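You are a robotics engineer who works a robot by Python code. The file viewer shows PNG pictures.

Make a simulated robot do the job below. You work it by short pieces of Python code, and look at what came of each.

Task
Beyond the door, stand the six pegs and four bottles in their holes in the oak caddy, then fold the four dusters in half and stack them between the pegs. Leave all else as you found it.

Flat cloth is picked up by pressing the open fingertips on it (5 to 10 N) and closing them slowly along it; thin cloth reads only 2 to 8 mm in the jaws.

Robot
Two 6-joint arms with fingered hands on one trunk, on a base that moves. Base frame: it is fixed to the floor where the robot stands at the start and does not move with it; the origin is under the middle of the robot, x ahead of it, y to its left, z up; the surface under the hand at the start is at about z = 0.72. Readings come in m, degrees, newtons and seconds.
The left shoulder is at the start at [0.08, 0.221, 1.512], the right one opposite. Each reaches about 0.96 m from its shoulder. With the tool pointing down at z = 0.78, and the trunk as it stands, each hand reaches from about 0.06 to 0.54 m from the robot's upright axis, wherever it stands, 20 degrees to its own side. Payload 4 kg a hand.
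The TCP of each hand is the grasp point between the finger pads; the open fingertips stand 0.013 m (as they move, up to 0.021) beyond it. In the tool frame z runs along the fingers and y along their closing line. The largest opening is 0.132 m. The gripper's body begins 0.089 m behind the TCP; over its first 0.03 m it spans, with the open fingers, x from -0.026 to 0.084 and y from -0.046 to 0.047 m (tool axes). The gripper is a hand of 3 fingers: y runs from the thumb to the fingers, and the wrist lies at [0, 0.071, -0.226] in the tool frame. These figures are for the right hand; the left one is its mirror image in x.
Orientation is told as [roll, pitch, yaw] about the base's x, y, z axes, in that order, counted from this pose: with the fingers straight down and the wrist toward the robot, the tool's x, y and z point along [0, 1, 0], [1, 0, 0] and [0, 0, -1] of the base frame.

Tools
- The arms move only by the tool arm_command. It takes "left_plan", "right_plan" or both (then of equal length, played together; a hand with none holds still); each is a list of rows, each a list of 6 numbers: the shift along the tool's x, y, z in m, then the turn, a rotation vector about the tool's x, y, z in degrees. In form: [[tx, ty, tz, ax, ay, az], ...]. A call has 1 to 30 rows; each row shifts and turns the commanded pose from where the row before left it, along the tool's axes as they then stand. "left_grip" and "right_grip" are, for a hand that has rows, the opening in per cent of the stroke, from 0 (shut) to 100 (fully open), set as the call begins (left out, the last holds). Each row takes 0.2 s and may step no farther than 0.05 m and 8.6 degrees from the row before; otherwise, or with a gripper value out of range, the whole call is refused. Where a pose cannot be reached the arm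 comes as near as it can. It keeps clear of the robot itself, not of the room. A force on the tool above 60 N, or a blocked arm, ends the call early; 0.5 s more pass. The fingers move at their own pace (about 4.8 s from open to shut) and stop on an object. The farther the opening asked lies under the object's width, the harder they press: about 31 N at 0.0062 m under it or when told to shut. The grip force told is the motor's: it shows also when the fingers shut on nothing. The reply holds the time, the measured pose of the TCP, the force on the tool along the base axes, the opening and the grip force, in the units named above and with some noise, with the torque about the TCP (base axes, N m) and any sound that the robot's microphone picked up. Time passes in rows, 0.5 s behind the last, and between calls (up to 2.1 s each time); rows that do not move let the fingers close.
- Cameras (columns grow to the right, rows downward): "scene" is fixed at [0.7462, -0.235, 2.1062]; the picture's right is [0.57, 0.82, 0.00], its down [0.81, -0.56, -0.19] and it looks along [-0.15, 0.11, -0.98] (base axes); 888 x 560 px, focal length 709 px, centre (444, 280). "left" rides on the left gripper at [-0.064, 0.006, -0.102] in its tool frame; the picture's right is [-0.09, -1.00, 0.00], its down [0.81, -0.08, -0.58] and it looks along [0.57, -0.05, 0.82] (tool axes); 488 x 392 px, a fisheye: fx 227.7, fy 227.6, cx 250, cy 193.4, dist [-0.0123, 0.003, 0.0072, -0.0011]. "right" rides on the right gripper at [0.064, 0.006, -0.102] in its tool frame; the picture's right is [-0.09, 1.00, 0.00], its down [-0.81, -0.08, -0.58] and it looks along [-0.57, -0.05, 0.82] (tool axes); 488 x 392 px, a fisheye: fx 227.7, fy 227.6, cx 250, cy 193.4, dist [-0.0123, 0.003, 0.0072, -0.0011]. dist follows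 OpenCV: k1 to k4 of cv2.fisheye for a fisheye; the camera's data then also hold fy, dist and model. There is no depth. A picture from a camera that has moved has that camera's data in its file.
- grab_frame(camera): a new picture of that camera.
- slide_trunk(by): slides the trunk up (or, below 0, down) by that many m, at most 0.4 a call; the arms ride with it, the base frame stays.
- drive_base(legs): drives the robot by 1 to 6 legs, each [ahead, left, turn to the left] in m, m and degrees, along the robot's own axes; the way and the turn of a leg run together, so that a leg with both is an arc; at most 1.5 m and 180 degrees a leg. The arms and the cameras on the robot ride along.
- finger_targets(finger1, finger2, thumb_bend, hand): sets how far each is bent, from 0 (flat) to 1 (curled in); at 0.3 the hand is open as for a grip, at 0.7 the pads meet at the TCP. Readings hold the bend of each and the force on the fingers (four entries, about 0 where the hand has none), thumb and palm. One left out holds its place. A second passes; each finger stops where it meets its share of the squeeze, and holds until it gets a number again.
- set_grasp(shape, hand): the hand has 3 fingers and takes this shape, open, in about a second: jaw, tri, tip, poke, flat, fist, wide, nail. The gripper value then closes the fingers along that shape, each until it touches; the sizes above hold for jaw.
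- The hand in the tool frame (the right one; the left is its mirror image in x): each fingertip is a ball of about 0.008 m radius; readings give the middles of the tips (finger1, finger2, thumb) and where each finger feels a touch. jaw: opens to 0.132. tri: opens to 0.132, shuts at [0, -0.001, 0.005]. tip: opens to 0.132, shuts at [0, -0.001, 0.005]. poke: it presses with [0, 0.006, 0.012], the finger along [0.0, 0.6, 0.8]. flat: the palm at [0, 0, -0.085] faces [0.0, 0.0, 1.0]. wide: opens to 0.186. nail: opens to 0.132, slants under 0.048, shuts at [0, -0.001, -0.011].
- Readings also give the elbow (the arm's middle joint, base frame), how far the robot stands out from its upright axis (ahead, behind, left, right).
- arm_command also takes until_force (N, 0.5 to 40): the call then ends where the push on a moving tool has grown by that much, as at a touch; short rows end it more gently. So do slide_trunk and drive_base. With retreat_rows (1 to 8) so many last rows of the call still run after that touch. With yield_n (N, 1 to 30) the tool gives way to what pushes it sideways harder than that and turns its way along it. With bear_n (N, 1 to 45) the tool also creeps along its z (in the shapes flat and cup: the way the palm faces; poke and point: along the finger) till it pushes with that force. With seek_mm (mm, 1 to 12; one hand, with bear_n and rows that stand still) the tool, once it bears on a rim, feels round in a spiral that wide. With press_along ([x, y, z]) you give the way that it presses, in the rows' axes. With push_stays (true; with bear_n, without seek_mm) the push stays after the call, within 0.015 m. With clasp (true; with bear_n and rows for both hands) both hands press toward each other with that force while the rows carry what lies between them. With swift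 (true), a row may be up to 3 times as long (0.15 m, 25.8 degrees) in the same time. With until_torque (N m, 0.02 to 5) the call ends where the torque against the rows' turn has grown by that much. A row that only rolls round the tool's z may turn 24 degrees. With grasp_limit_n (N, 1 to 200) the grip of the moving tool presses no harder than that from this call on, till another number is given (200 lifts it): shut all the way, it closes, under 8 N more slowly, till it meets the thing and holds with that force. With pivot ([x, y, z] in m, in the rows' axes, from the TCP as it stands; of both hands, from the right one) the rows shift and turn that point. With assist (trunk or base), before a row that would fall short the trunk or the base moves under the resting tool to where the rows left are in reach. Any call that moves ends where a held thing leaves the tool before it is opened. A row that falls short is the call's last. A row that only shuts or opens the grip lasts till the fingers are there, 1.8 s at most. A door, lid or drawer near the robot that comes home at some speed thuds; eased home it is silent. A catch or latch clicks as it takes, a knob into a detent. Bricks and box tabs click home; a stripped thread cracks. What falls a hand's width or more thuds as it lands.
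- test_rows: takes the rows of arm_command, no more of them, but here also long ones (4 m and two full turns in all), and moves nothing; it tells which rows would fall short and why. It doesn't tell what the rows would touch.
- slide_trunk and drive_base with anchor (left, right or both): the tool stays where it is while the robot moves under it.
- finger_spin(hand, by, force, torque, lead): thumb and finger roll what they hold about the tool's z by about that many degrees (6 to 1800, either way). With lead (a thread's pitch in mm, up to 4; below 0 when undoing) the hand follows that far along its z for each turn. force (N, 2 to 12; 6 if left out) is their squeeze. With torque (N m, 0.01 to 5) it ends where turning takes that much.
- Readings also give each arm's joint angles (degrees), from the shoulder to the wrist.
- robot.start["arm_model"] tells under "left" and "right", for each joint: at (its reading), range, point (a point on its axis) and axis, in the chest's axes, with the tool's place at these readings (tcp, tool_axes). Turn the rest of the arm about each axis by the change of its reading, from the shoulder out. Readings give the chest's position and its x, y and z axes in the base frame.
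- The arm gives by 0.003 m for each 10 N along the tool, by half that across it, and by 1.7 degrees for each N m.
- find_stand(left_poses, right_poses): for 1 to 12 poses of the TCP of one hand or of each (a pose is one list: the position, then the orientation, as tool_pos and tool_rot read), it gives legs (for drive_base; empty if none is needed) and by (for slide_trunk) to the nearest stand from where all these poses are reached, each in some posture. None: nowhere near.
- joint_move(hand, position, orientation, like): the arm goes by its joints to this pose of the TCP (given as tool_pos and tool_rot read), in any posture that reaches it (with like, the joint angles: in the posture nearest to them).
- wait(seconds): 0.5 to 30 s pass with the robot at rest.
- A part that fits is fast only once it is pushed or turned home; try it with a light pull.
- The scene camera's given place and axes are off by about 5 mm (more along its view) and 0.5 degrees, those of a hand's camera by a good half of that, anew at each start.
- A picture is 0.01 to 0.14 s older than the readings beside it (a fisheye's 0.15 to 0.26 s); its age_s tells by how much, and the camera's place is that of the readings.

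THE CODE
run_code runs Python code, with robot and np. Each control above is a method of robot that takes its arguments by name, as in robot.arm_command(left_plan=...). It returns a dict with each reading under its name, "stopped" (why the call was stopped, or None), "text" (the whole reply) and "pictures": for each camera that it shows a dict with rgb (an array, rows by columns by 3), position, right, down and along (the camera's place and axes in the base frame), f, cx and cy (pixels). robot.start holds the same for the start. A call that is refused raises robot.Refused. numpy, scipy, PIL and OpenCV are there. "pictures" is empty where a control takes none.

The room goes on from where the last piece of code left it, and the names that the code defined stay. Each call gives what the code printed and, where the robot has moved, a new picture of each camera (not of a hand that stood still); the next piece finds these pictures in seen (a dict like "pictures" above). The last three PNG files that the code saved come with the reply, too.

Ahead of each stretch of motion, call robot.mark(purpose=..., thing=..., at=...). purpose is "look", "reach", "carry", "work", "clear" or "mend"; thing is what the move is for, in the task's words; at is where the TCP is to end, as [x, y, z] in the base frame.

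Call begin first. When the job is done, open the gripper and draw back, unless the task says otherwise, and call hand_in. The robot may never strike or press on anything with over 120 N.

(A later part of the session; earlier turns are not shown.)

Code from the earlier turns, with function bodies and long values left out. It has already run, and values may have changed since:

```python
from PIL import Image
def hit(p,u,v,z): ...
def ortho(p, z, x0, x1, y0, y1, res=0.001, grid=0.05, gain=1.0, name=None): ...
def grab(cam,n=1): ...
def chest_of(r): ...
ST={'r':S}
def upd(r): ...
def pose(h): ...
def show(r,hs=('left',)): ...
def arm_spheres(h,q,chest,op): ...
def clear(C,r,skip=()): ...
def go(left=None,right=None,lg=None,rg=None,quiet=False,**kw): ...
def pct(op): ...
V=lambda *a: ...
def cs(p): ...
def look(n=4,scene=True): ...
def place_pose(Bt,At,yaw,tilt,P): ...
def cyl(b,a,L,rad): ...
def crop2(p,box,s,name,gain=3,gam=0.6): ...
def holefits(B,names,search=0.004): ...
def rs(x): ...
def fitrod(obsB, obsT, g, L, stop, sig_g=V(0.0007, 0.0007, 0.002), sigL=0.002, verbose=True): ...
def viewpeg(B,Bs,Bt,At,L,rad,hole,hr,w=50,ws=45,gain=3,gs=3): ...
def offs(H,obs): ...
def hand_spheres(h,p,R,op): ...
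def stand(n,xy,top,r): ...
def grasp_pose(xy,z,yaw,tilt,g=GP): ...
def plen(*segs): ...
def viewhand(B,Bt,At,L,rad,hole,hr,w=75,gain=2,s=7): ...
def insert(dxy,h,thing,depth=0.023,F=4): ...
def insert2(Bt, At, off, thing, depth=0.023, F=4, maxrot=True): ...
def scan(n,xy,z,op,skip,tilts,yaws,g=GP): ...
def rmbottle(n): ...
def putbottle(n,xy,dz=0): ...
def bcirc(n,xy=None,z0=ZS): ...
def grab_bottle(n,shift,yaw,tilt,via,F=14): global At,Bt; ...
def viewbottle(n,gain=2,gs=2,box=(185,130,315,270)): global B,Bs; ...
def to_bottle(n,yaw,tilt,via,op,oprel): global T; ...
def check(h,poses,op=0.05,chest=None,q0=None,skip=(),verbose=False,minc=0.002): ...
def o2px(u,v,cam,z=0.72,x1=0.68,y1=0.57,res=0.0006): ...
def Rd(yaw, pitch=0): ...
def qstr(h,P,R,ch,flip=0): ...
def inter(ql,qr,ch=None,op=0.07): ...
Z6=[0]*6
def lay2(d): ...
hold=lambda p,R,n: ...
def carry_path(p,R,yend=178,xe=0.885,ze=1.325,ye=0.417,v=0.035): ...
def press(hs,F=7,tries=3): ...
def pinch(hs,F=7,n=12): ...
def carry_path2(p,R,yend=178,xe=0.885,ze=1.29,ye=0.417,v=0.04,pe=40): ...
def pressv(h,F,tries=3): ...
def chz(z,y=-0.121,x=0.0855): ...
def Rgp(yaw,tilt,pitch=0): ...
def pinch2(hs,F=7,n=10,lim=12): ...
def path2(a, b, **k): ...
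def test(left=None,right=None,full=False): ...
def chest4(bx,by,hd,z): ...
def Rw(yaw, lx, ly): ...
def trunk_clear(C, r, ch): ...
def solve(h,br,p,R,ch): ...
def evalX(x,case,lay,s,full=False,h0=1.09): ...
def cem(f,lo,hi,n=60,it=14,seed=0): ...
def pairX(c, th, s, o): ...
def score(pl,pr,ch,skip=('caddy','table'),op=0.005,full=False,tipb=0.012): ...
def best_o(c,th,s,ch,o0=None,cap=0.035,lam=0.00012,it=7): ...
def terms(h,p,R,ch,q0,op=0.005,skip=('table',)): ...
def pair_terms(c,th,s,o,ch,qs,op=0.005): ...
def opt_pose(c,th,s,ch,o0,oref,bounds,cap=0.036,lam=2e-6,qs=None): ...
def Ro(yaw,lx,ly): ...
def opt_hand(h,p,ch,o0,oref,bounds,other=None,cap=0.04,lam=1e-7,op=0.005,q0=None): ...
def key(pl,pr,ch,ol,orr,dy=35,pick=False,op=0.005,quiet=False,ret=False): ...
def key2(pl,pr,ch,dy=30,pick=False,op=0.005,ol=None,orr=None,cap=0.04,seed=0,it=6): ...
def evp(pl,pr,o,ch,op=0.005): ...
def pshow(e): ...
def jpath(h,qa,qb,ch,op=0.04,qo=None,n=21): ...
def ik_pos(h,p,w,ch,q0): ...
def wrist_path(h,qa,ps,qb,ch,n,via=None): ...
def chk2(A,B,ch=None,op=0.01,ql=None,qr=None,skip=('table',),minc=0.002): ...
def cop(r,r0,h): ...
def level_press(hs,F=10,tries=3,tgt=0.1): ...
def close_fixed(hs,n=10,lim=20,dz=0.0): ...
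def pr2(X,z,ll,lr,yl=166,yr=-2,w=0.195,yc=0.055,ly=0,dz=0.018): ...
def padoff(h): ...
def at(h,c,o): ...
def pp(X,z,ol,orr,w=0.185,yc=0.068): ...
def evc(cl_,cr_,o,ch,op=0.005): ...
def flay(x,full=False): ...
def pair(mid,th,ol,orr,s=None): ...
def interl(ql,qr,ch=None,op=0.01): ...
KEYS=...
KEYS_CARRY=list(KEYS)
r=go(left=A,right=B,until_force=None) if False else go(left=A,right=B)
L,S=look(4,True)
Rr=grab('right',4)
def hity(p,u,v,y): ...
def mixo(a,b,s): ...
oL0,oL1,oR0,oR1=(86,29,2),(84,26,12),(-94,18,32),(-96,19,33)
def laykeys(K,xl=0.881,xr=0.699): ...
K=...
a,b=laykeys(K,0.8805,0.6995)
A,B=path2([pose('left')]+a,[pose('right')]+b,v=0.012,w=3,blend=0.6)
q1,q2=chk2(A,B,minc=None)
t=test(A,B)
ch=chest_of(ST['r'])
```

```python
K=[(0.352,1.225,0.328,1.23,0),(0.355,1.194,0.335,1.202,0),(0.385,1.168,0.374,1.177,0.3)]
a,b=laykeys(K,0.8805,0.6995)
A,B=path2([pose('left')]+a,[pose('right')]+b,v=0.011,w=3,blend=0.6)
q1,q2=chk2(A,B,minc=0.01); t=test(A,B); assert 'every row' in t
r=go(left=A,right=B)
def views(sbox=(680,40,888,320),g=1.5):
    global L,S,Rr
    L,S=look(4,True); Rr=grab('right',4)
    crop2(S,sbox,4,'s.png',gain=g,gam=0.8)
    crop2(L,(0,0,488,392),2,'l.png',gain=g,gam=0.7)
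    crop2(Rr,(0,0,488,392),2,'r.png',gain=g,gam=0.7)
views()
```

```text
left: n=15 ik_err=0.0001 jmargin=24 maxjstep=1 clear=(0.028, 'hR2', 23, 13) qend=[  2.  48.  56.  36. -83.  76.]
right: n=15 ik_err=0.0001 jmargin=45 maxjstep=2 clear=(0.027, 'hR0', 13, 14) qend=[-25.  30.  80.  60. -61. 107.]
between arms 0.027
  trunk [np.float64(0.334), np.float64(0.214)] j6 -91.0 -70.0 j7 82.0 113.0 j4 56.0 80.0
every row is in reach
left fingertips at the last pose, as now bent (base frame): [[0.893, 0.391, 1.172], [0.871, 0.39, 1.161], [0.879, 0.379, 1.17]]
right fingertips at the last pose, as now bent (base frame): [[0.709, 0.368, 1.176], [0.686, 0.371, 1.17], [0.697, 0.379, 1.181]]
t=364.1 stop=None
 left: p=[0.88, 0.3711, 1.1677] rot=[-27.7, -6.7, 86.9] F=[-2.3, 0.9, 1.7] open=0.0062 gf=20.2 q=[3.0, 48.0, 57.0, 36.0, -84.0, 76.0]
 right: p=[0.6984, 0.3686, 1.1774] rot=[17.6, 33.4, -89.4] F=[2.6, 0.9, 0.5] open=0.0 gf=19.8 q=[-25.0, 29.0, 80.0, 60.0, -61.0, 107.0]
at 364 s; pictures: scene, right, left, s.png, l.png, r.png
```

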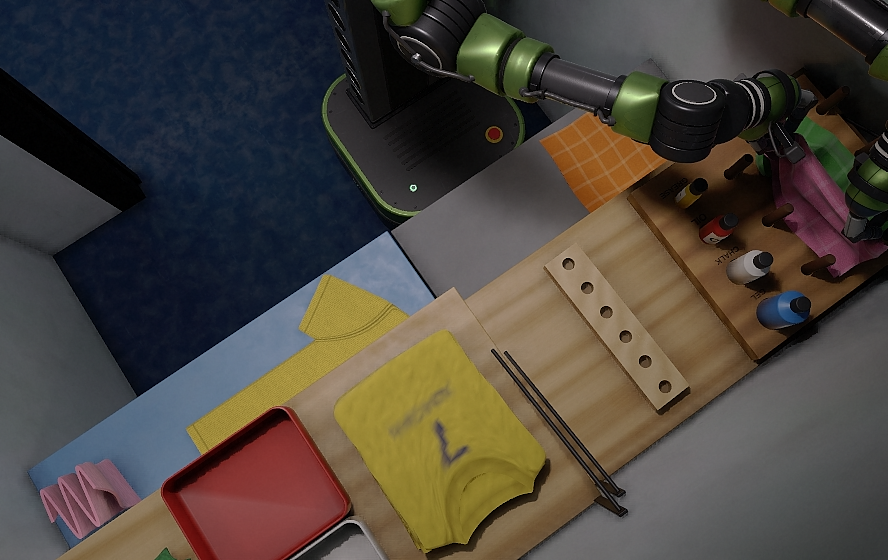

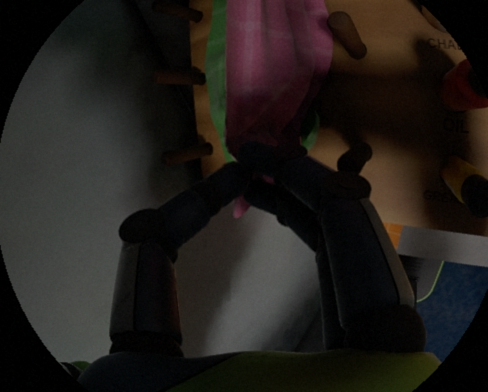

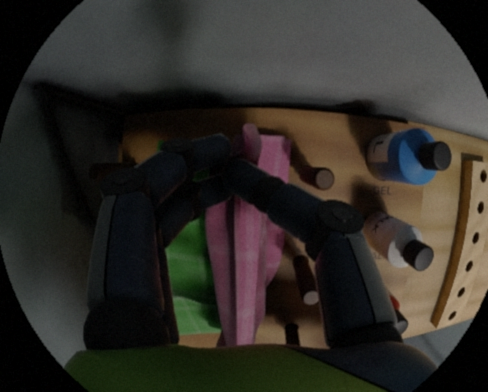

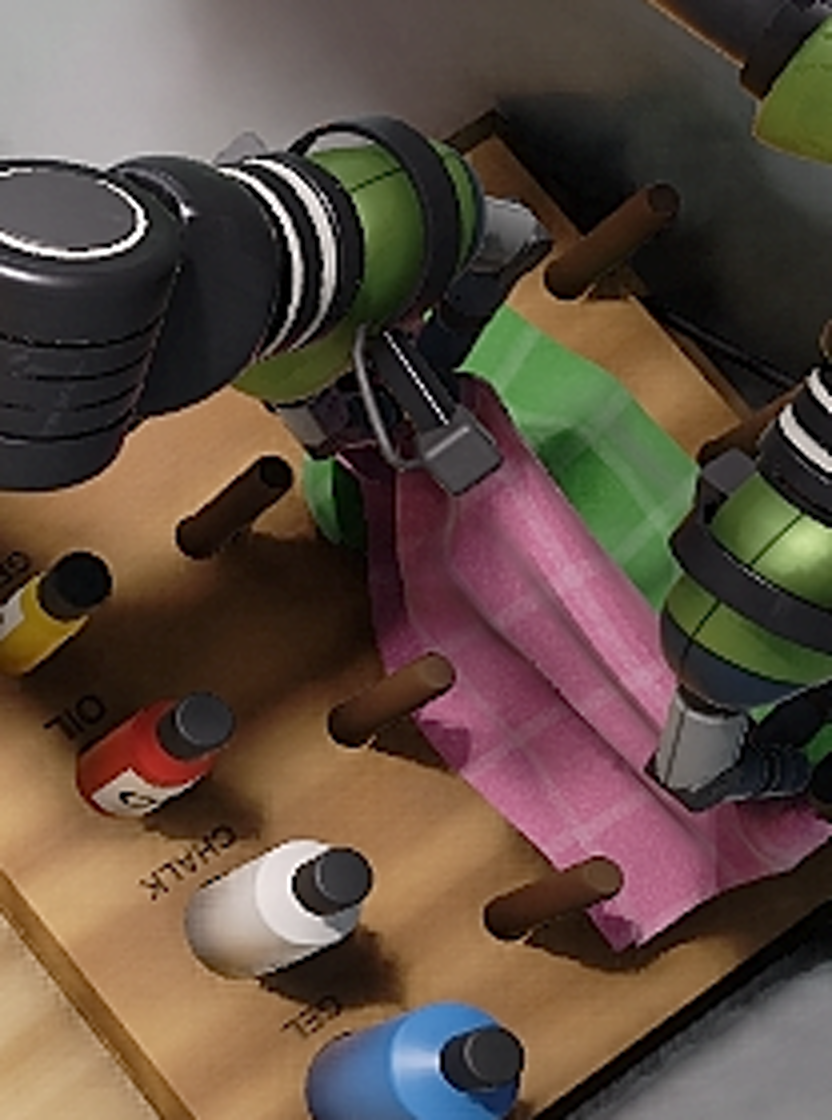

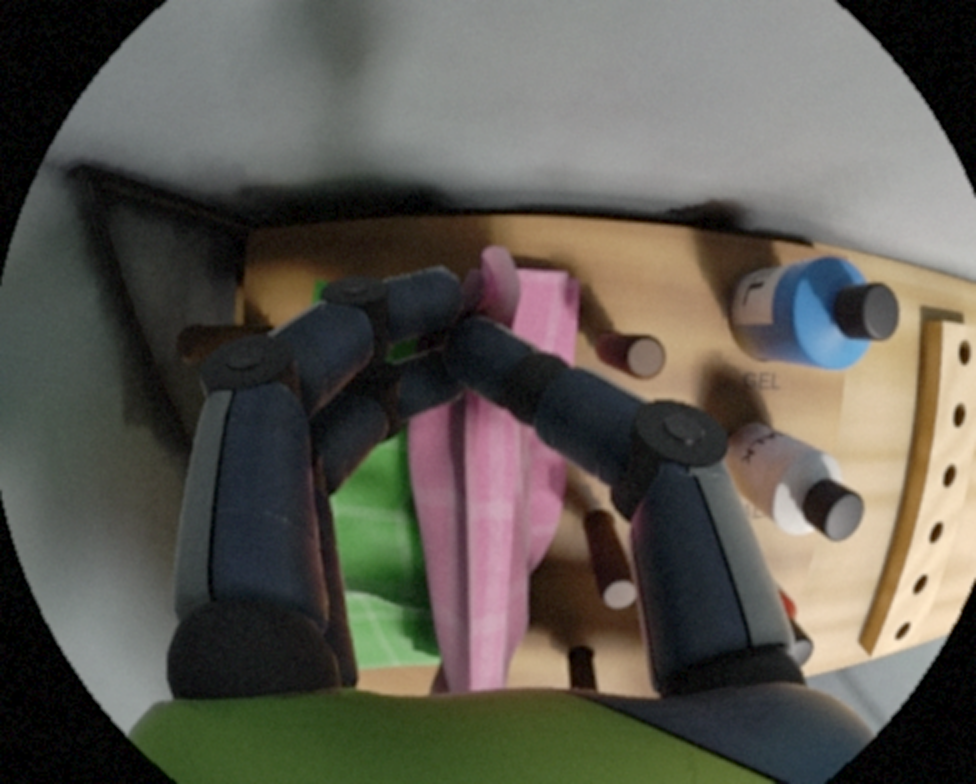

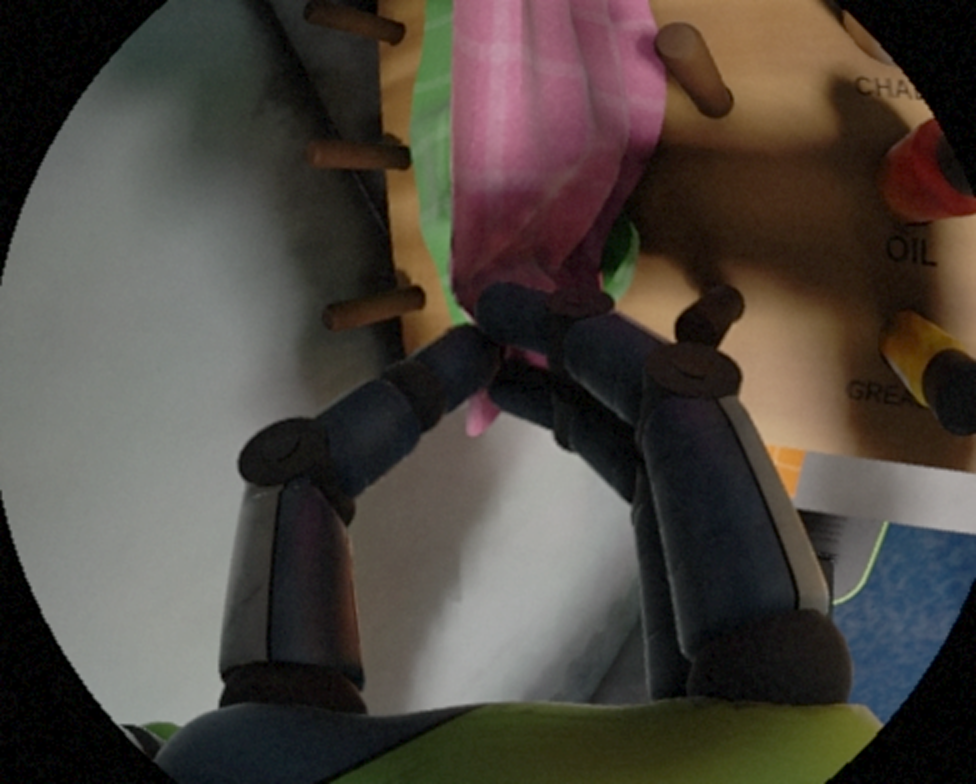

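```python
for (u,v) in [(625,945),(600,905),(455,770),(415,715),(385,670),(370,560),(365,490),(340,455),(400,590),(395,490)]:
    uu,vv=u/4+680,v/4+40
    print((u,v),[hit(S,uu,vv,z).round(3) for z in (1.08,1.10,1.12)])
for (u,v) in [(665,100),(645,170),(610,230),(600,280),(575,235),(628,120),(548,360),(470,435)]:
    print('R',(u,v),[hit(Rr,u/2,v/2,z).round(3) for z in (1.08,1.10,1.12)])
crop2(Rr,(200,20,360,230),5,'r.png',gain=4,gam=0.7)
crop2(S,(740,120,840,240),8,'s.png',gain=3,gam=0.7)
```

```text
(625, 945) [array([0.912, 0.35 , 1.08 ]), array([0.909, 0.339, 1.1  ]), array([0.905, 0.327, 1.12 ])]
(600, 905) [array([0.895, 0.352, 1.08 ]), array([0.892, 0.341, 1.1  ]), array([0.889, 0.329, 1.12 ])]
(455, 770) [array([0.825, 0.342, 1.08 ]), array([0.824, 0.331, 1.1  ]), array([0.822, 0.319, 1.12 ])]
(415, 715) [array([0.801, 0.343, 1.08 ]), array([0.8  , 0.332, 1.1  ]), array([0.798, 0.321, 1.12 ])]
(385, 670) [array([0.781, 0.345, 1.08 ]), array([0.78 , 0.334, 1.1  ]), array([0.779, 0.323, 1.12 ])]
(370, 560) [array([0.745, 0.368, 1.08 ]), array([0.745, 0.357, 1.1  ]), array([0.745, 0.345, 1.12 ])]
(365, 490) [array([0.722, 0.385, 1.08 ]), array([0.723, 0.372, 1.1  ]), array([0.723, 0.36 , 1.12 ])]
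(340, 455) [array([0.706, 0.386, 1.08 ]), array([0.707, 0.374, 1.1  ]), array([0.707, 0.362, 1.12 ])]
(400, 590) [array([0.76, 0.37, 1.08]), array([0.76 , 0.358, 1.1  ]), array([0.759, 0.346, 1.12 ])]
(395, 490) [array([0.729, 0.394, 1.08 ]), array([0.729, 0.382, 1.1  ]), array([0.729, 0.369, 1.12 ])]
R (665, 100) [array([0.791, 0.346, 1.08 ]), array([0.785, 0.342, 1.1  ]), array([0.778, 0.337, 1.12 ])]
R (645, 170) [array([0.76 , 0.358, 1.08 ]), array([0.757, 0.352, 1.1  ]), array([0.754, 0.346, 1.12 ])]
R (610, 230) [array([0.735, 0.376, 1.08 ]), array([0.734, 0.368, 1.1  ]), array([0.734, 0.361, 1.12 ])]
R (600, 280) [array([0.712, 0.382, 1.08 ]), array([0.714, 0.374, 1.1  ]), array([0.716, 0.365, 1.12 ])]
R (575, 235) [array([0.733, 0.394, 1.08 ]), array([0.733, 0.384, 1.1  ]), array([0.732, 0.374, 1.12 ])]
R (628, 120) [array([0.784, 0.364, 1.08 ]), array([0.778, 0.357, 1.1  ]), array([0.773, 0.351, 1.12 ])]
R (548, 360) [array([0.672, 0.412, 1.08 ]), array([0.678, 0.4  , 1.1  ]), array([0.684, 0.389, 1.12 ])]
R (470, 435) [array([0.62 , 0.469, 1.08 ]), array([0.632, 0.451, 1.1  ]), array([0.643, 0.434, 1.12 ])]
at 364 s; pictures: r.png, s.png
```

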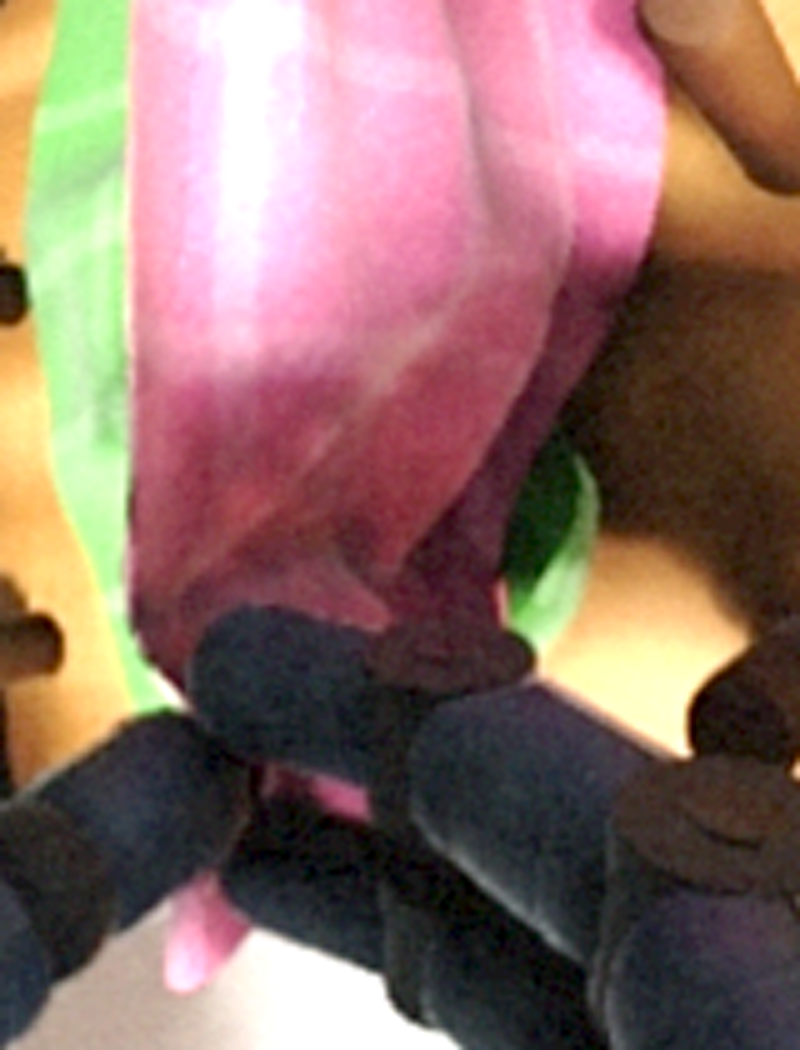

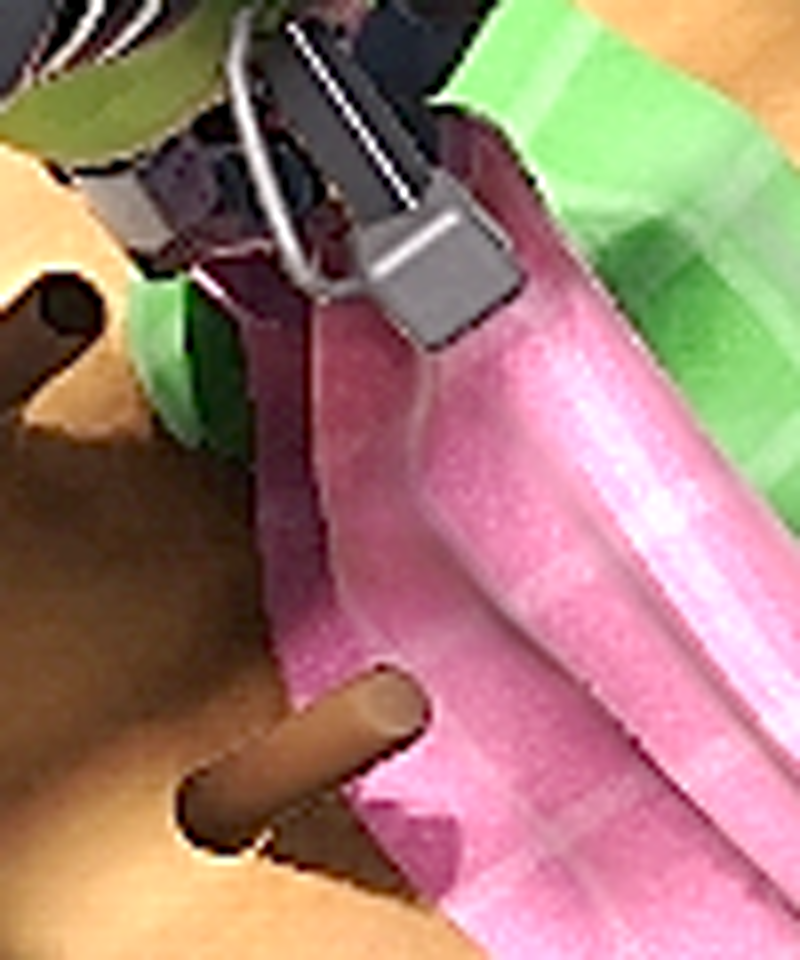

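```python
K=[(0.425,1.137,0.422,1.147,0.7),(0.46,1.108,0.463,1.114,1)]
a,b=laykeys(K,0.8795,0.7)
A,B=path2([pose('left')]+a,[pose('right')]+b,v=0.012,w=3,blend=0.6)
q1,q2=chk2(A,B,minc=0.01); t=test(A,B); assert 'every row' in t
r=go(left=A,right=B)
views()
```

```text
left: n=11 ik_err=0.0001 jmargin=32 maxjstep=2 clear=(0.019, 'caddy', 23, 10) qend=[  6.  50.  44.  30. -78.  67.]
right: n=11 ik_err=0.0001 jmargin=55 maxjstep=3 clear=(0.02, 'hL0', 21, 10) qend=[-33.  36.  58.  67. -46.  94.]
between arms 0.027
  trunk [np.float64(0.338), np.float64(0.214)] j6 -83.0 -60.0 j7 75.0 106.0 j4 44.0 58.0
every row is in reach
left fingertips at the last pose, as now bent (base frame): [[0.891, 0.466, 1.112], [0.869, 0.467, 1.103], [0.877, 0.454, 1.109]]
right fingertips at the last pose, as now bent (base frame): [[0.71, 0.456, 1.113], [0.687, 0.46, 1.107], [0.698, 0.467, 1.118]]
t=366.8 stop=None
 left: p=[0.878, 0.4475, 1.1055] rot=[-25.2, -14.2, 87.5] F=[-0.2, 0.0, 1.2] open=0.0062 gf=19.8 q=[7.0, 49.0, 46.0, 30.0, -79.0, 67.0]
 right: p=[0.6975, 0.4579, 1.1141] rot=[17.8, 34.1, -90.2] F=[1.8, 0.9, 0.8] open=0.0 gf=20.1 q=[-33.0, 35.0, 59.0, 66.0, -46.0, 95.0]
at 367 s; pictures: scene, right, left, s.png, l.png, r.png
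```

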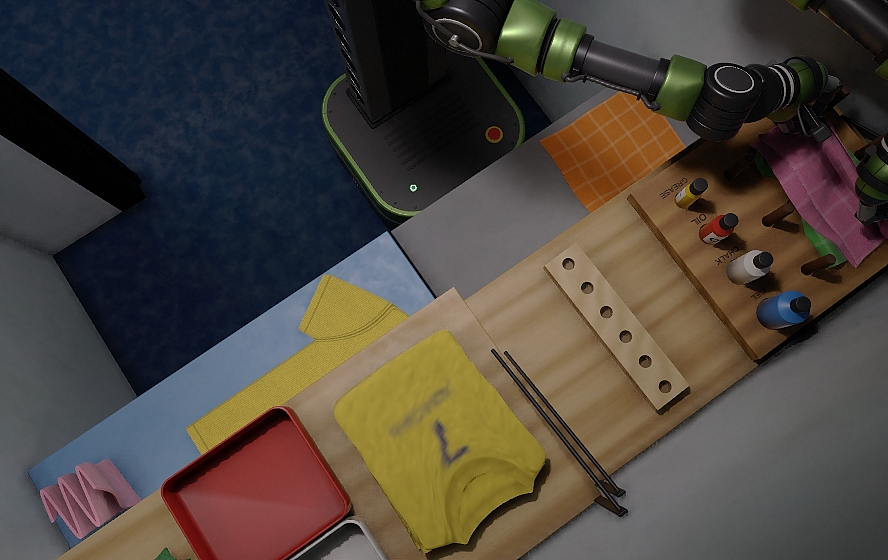

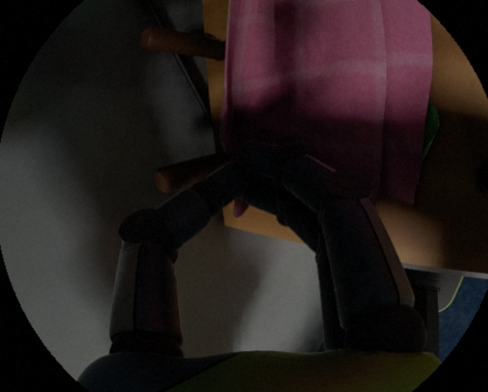

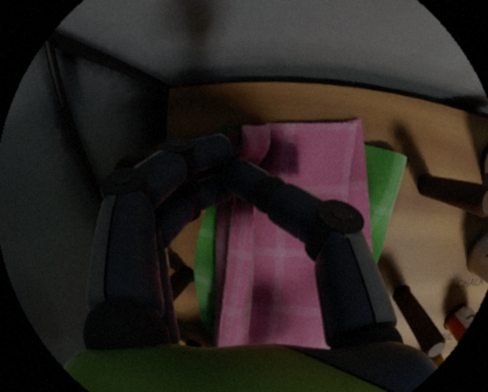

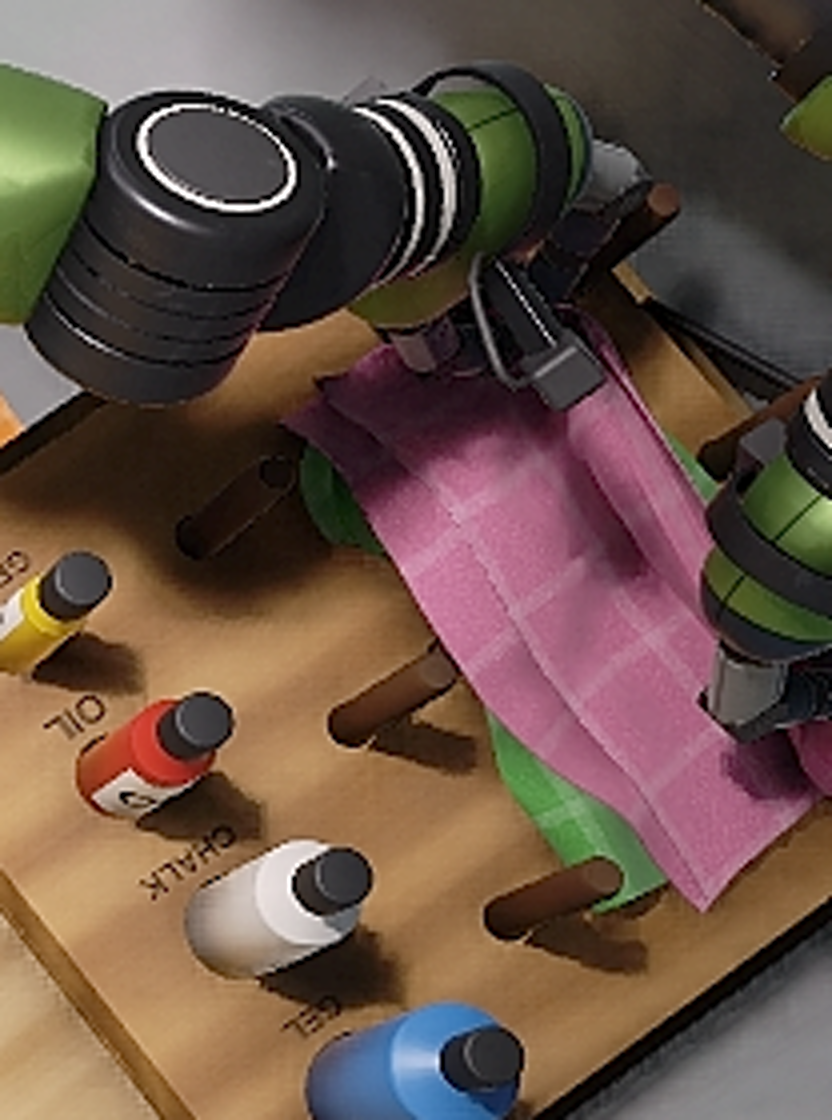

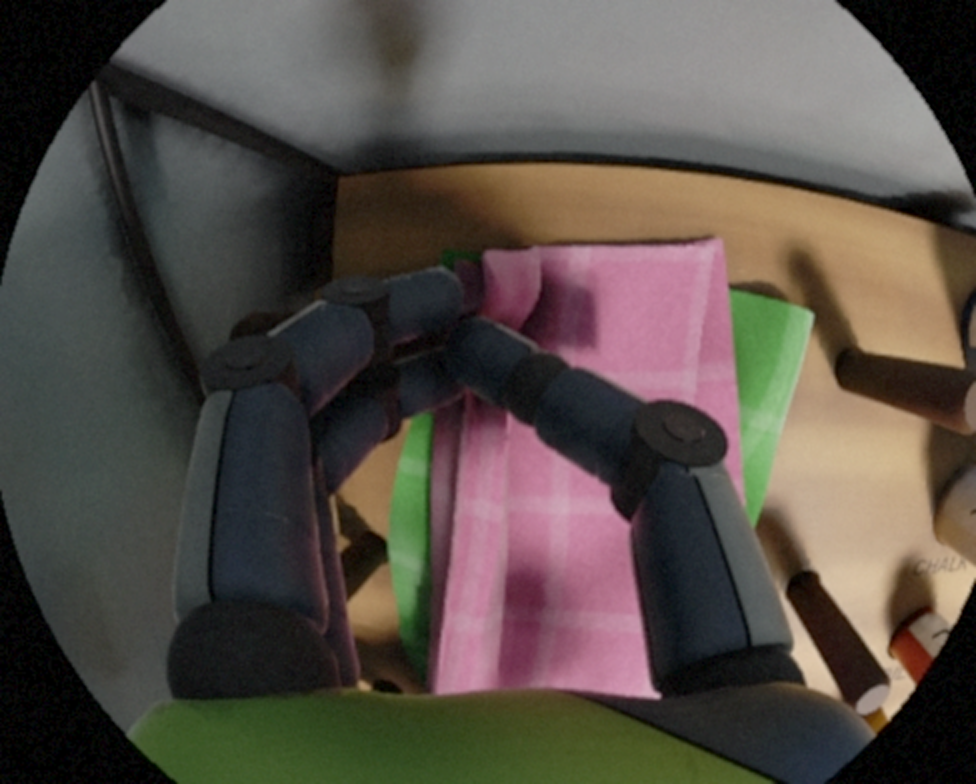

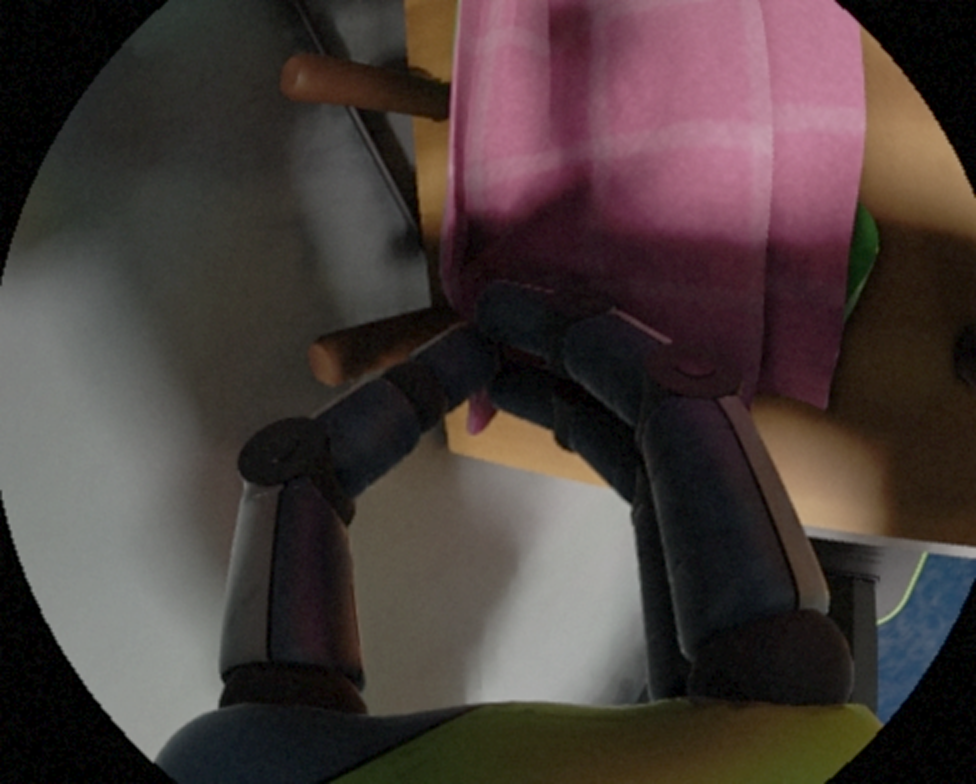

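```python
pL,RL=pose('left'); pR,RR=pose('right')
a1=(pL+V(0,0.003,-0.007),RL); b1=(pR+V(0.001,0.002,-0.007),RR)
A,B=path2([(pL,RL),a1],[(pR,RR),b1],n=3)
q1,q2=chk2(A,B,op=0.024,minc=0.005,skip=('table','caddy'))
r=go(left=A,right=B)
robot.mark(purpose='clear',thing='pink duster',at=[0.88,0.42,1.22])
r=upd(robot.arm_command(left_plan=[Z6],right_plan=[Z6],left_grip=pct(0.026),right_grip=pct(0.022))); show(r,('left','right'))
pL,RL=pose('left'); pR,RR=pose('right')
kl,kr=pair(*KEYS_CARRY[-1])
A,B=path2([(pL,RL),(pL+V(-0.004,-0.003,0.04),RL),kl],[(pR,RR),(pR+V(-0.004,-0.008,0.04),RR),kr],v=0.022,w=4,blend=0.6)
q1,q2=chk2(A,B,op=0.026,minc=0.004,skip=('table','caddy')); t=test(A,B); assert 'every row' in t
r=go(left=A,right=B)
views()
```

```text
left: n=3 ik_err=0.0000 jmargin=37 maxjstep=2 clear=(0.01, 'hL2', 12, 2) qend=[  7.  50.  42.  31. -77.  66.]
right: n=3 ik_err=0.0001 jmargin=54 maxjstep=1 clear=(0.013, 'hL0', 21, 2) qend=[-33.  36.  56.  68. -45.  92.]
between arms 0.029
  trunk [np.float64(0.348), np.float64(0.226)] j6 -78.0 -46.0 j7 67.0 94.0 j4 42.0 56.0
t=368.6 stop=None
 left: p=[0.8774, 0.4499, 1.0997] rot=[-25.3, -14.2, 87.5] F=[0.3, 0.9, 1.3] open=0.0062 gf=19.7 q=[7.0, 49.0, 45.0, 31.0, -78.0, 67.0]
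 right: p=[0.6981, 0.4591, 1.1074] rot=[17.8, 34.1, -90.2] F=[0.9, 0.8, 1.1] open=0.0 gf=20.6 q=[-34.0, 36.0, 57.0, 67.0, -45.0, 93.0]
t=369.5 stop=None
 left: p=[0.8774, 0.4498, 1.0996] rot=[-25.3, -14.3, 87.5] F=[1.2, 1.0, 1.1] open=0.0257 gf=0.1 q=[7.0, 49.0, 45.0, 31.0, -78.0, 67.0]
 right: p=[0.6977, 0.4591, 1.1076] rot=[17.8, 34.1, -90.1] F=[-0.6, 1.2, 1.3] open=0.0226 gf=0.0 q=[-34.0, 36.0, 57.0, 67.0, -46.0, 93.0]
left: n=8 ik_err=0.0001 jmargin=24 maxjstep=4 clear=(0.015, 'hL2', 13, 0) qend=[  4.  52.  61.  38. -91.  80.]
right: n=8 ik_err=0.0000 jmargin=53 maxjstep=5 clear=(0.016, 'hL0', 23, 0) qend=[-28.  34.  82.  56. -62. 113.]
between arms 0.017
  trunk [np.float64(0.344), np.float64(0.221)] j6 -91.0 -62.0 j7 80.0 113.0 j4 46.0 59.0
every row is in reach
left fingertips at the last pose, as now bent (base frame): [[0.895, 0.411, 1.238], [0.873, 0.413, 1.227], [0.882, 0.369, 1.229]]
right fingertips at the last pose, as now bent (base frame): [[0.709, 0.385, 1.224], [0.686, 0.388, 1.218], [0.697, 0.418, 1.244]]
t=371.7 stop=None
 left: p=[0.8804, 0.3909, 1.2352] rot=[-27.8, -5.6, 87.6] F=[1.0, 0.1, 2.3] open=0.0254 gf=0.1 q=[5.0, 51.0, 62.0, 38.0, -91.0, 80.0]
 right: p=[0.6955, 0.3991, 1.2359] rot=[19.2, 33.9, -88.5] F=[-0.6, 0.6, 1.4] open=0.0222 gf=0.0 q=[-28.0, 33.0, 84.0, 55.0, -62.0, 114.0]
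at 372 s; pictures: scene, right, left, s.png, l.png, r.png
```

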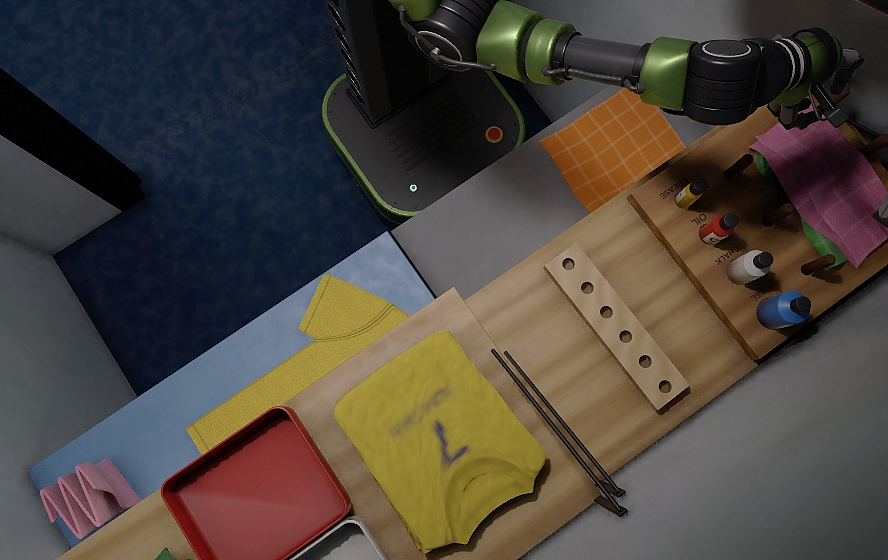

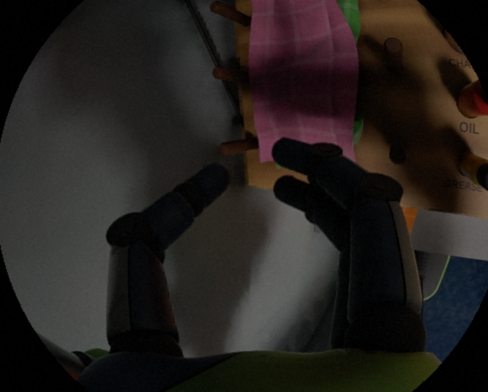

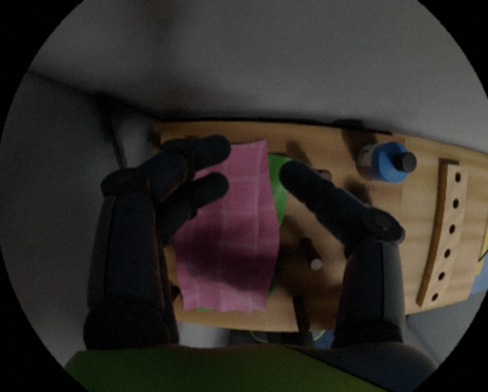

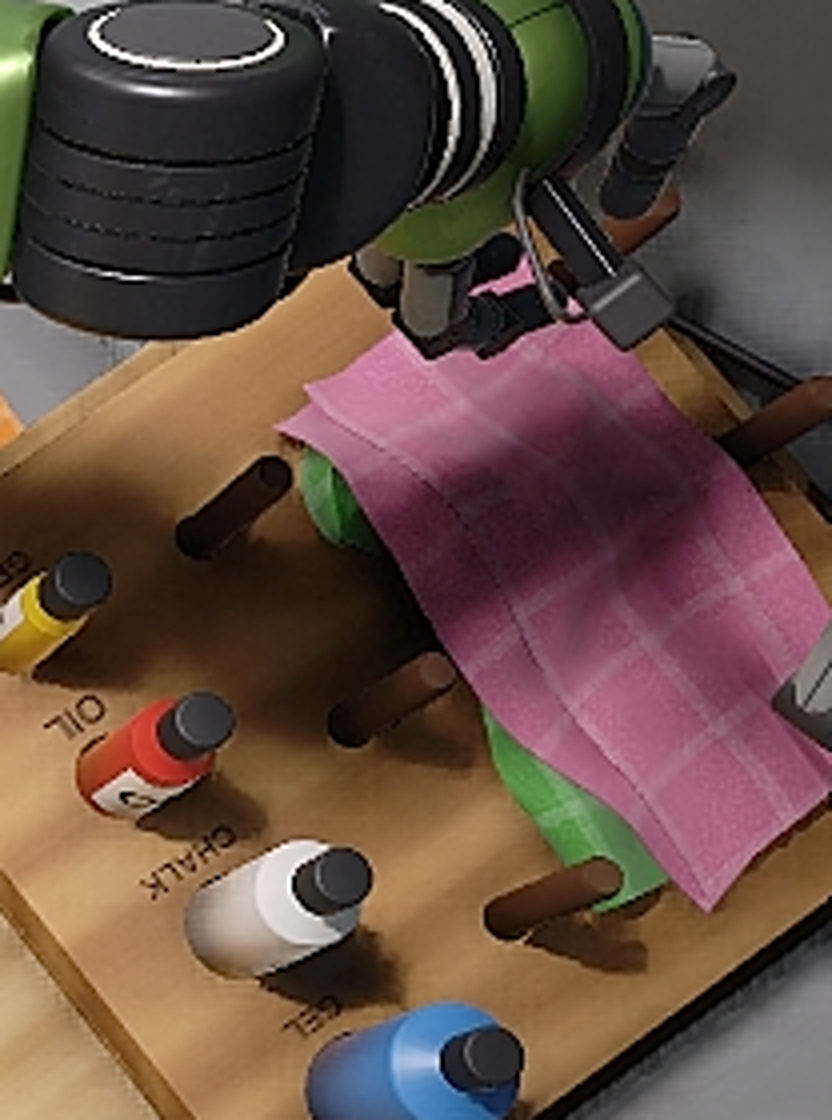

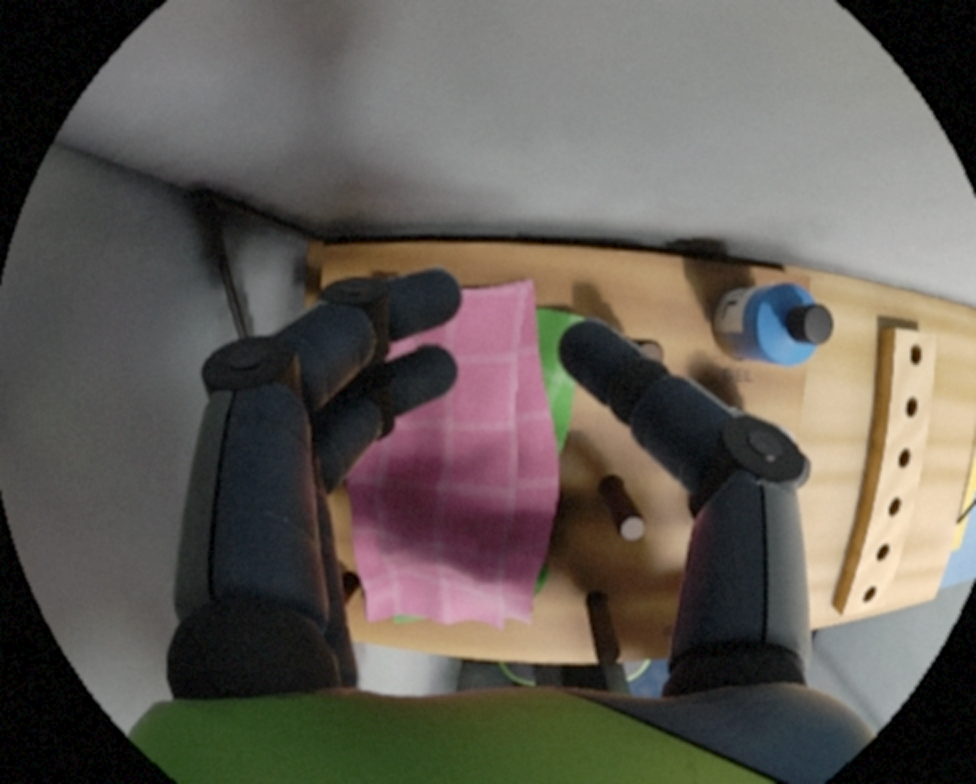

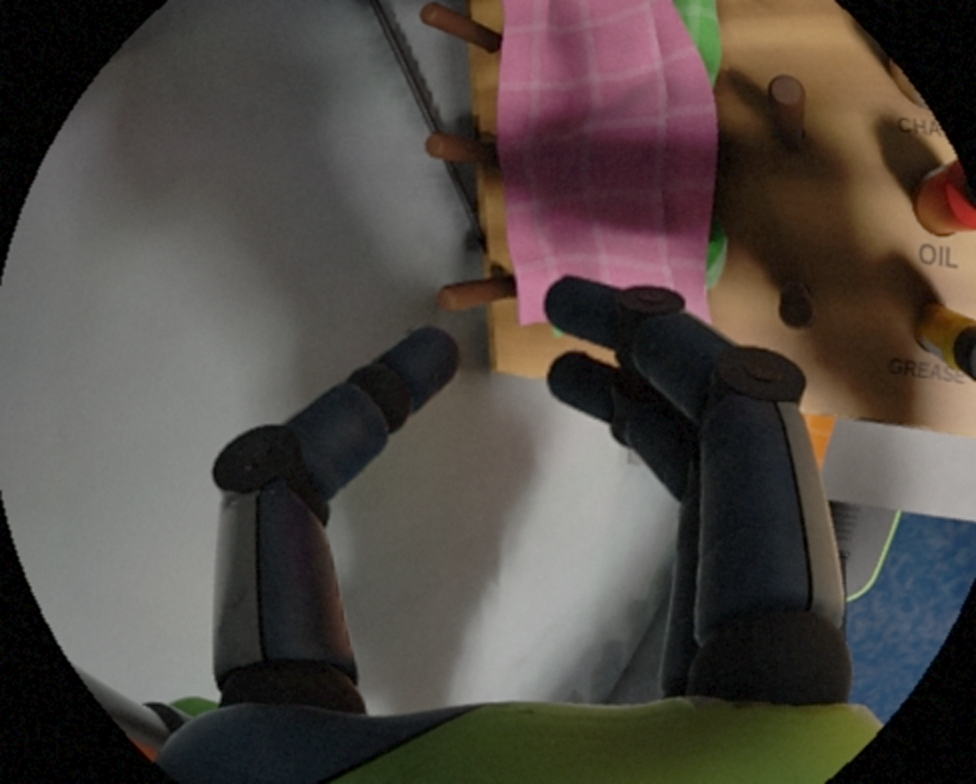

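```python
ortho(S,1.095,0.62,0.96,0.28,0.56,res=0.0005,gain=1.6,name='s.png')
ch=chest_of(ST['r'])
for cz in (1.30,1.36,1.42,1.48,1.52,1.55):
    c=(V(ch[0][0],ch[0][1],cz),ch[1])
    print(cz,end=' ')
    key2(V(0.535,0.455,0.7175),V(0.535,0.275,0.7175),c,pick=True,op=0.05)
```

```text
1.3 th-0 o [170.   1.   1. -15.   0.   2.] L [ 11.  -7. 107.  14. -61. 155.] R [ -32.   29.   60.   32. -114.   53.] Rj6:0.004,Lbody:0.017,Rbody:0.019
1.36 th-0 o [173.   1.   2. -11.   1.   2.] L [ 10.  -7.  97.  12. -50. 158.] R [ -32.   33.   42.   28. -104.   43.] Lbody:0.017,Rbody:0.019,Rj6:0.039
1.42 none
1.48 none
1.52 none
1.55 none
at 372 s; pictures: s.png
```

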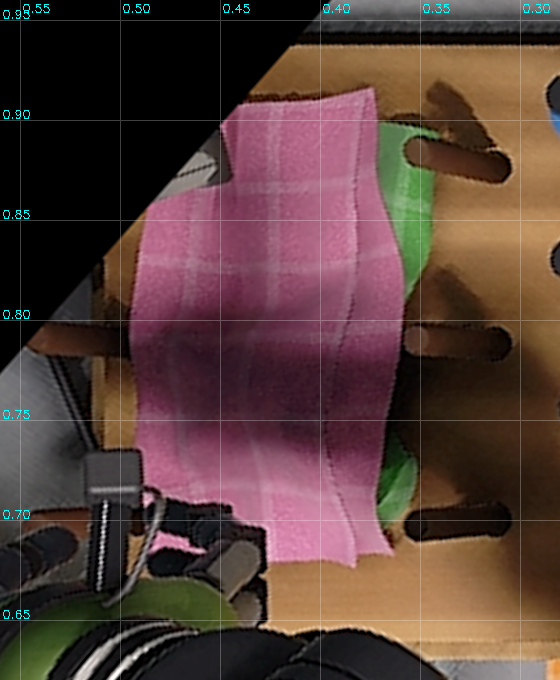

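```python
pL,RL=pose('left'); pR,RR=pose('right')
KB=[pair(*k) for k in KEYS_CARRY[-2::-1]]
endL=(V(0.505,0.447,0.995),Ro(170,8,5)); endR=(V(0.485,0.27,0.995),Ro(-12,30,12))
WL=[(pL,RL)]+[k[0] for k in KB]+[endL]; WR=[(pR,RR)]+[k[1] for k in KB]+[endR]
A,B=path2(WL,WR,v=0.04,w=7,blend=0.9)
print(len(A))
q1,q2=chk2(A,B,op=0.05,minc=None); print(interl(q1,q2,op=0.05)); t=test(A,B)
ch=chest_of(ST['r'])
for dz in (0,-0.05,-0.1,-0.15,-0.19):
    c=(ch[0]+V(0,0,dz),ch[1])
    print(dz,clear(*arm_spheres('left',q1[-1],c,0.05)),clear(*arm_spheres('right',q2[-1],c,0.05)))
c=(ch[0]+V(0,0,-0.19),ch[1]); d=V(0,0,-0.19)
A2,B2=path2([(endL[0]+d,endL[1]),(V(0.53,0.455,0.745),Ro(171,0,0)),(V(0.53,0.455,0.7175),Ro(171,0,0))],[(endR[0]+d,endR[1]),(V(0.53,0.275,0.745),Ro(-8,0,0)),(V(0.53,0.275,0.7175),Ro(-8,0,0))],v=0.02,w=5)
_=chk2(A2,B2,ch=c,op=0.05,ql=q1[-1],qr=q2[-1],minc=None)
```

```text
22
left: n=22 ik_err=0.0000 jmargin=13 maxjstep=9 clear=(0.031, 'wallL', 30, 21) qend=[  9. -16. 117.  11. -55. 156.]
right: n=22 ik_err=0.0000 jmargin=15 maxjstep=6 clear=(0.077, 'hR0', 15, 0) qend=[-40.   2. 101.  21. -98.  49.]
between arms 0.027
  trunk [np.float64(0.027), np.float64(0.069)] j6 -91.0 -100.0 j7 157.0 113.0 j4 65.0 85.0
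[(0.028, 51, 24), (0.027, 51, 19), (0.029, 51, 19), (0.033, 51, 19), (0.039, 51, 19), (0.046, 51, 19), (0.053, 51, 19), (0.059, 51, 19), (0.064, 51, 19), (0.069, 51, 19), (0.076, 51, 19), (0.083, 51, 19), (0.086, 54, 30), (0.085, 54, 30), (0.087, 34, 30), (0.086, 32, 30), (0.086, 32, 30), (0.087, 32, 30), (0.086, 32, 30), (0.084, 32, 30), (0.083, 32, 30), (0.082, 32, 30)]
every row is in reach
left fingertips at the last pose, as now bent (base frame): [[0.488, 0.464, 0.989], [0.484, 0.441, 0.986], [0.528, 0.445, 0.993]]
right fingertips at the last pose, as now bent (base frame): [[0.505, 0.277, 1.003], [0.502, 0.255, 0.996], [0.47, 0.276, 0.983]]
0 (np.float64(0.03145312173611382), 'wallL', 30) (np.float64(0.09798620243172308), 'shelf', 5)
-0.05 (np.float64(0.03145312173611382), 'wallL', 30) (np.float64(0.10252998926762008), 'shelf', 5)
-0.1 (np.float64(0.03145312173611382), 'wallL', 30) (np.float64(0.11479676072664095), 'shelf', 3)
-0.15 (np.float64(0.03145312173611382), 'wallL', 30) (np.float64(0.11811760544827044), 'table', 23)
-0.19 (np.float64(0.03145312173611382), 'wallL', 30) (np.float64(0.0781176054482704), 'table', 23)
left: n=9 ik_err=0.0001 jmargin=16 maxjstep=3 clear=(0.014, 'wallL', 30, 8) qend=[ 12.  -7.  96.  17. -53. 154.]
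right: n=9 ik_err=0.0001 jmargin=4 maxjstep=11 clear=(-0.003, 'shelf', 34, 6) qend=[ -34.   35.   40.   26. -105.   41.]
between arms 0.064
  trunk [np.float64(0.028), np.float64(0.078)] j6 -57.0 -111.0 j7 156.0 49.0 j4 96.0 40.0
at 372 s; pictures: scene
```

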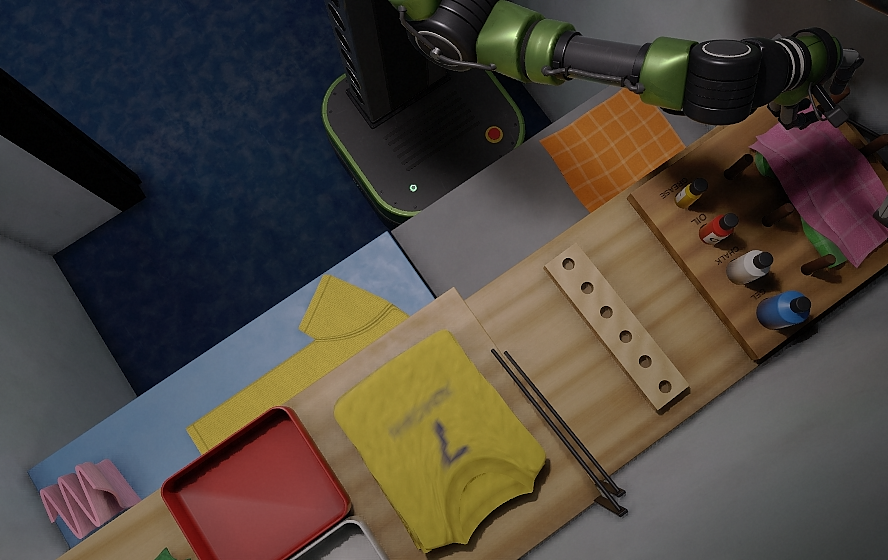

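```python
assert 'every row' in t
robot.mark(purpose='reach',thing='orange duster',at=[0.53,0.452,0.7175])
r=go(left=A,right=B,lg=pct(0.05),rg=pct(0.05))
r=upd(robot.slide_trunk(by=-0.185)); show(r,('left','right')); print(r['chest position'])
L,S=look(4,True); Rr=grab('right',4)
a=ortho(L,0.702,0.36,0.96,0.2,0.56,res=0.0007,gain=1.5); b=ortho(Rr,0.702,0.36,0.96,0.2,0.56,res=0.0007,gain=1.5)
Image.fromarray(np.hstack([a,b])).save('l.png')
```

```text
t=377.6 stop=None
 left: p=[0.5056, 0.4482, 0.9946] rot=[-6.3, 7.0, 169.6] F=[1.3, 1.5, -1.1] open=0.0491 gf=0.0 q=[10.0, -16.0, 117.0, 12.0, -55.0, 156.0]
 right: p=[0.485, 0.2701, 0.9953] rot=[19.0, -26.2, -16.2] F=[-0.1, -0.4, 0.0] open=0.0499 gf=0.1 q=[-40.0, 3.0, 100.0, 21.0, -98.0, 49.0]
t=380.3 stop=None
 left: p=[0.5061, 0.4485, 0.8105] rot=[-6.3, 7.1, 169.6] F=[1.3, 1.4, -0.4] open=0.0491 gf=0.0 q=[10.0, -16.0, 117.0, 12.0, -55.0, 156.0]
 right: p=[0.4846, 0.2698, 0.8111] rot=[19.0, -26.2, -16.2] F=[-0.3, 0.1, 0.5] open=0.0499 gf=0.0 q=[-40.0, 2.0, 101.0, 21.0, -99.0, 49.0]
[0.0514, 0.1763, 1.3667]
at 380 s; pictures: scene, right, left, l.png
```

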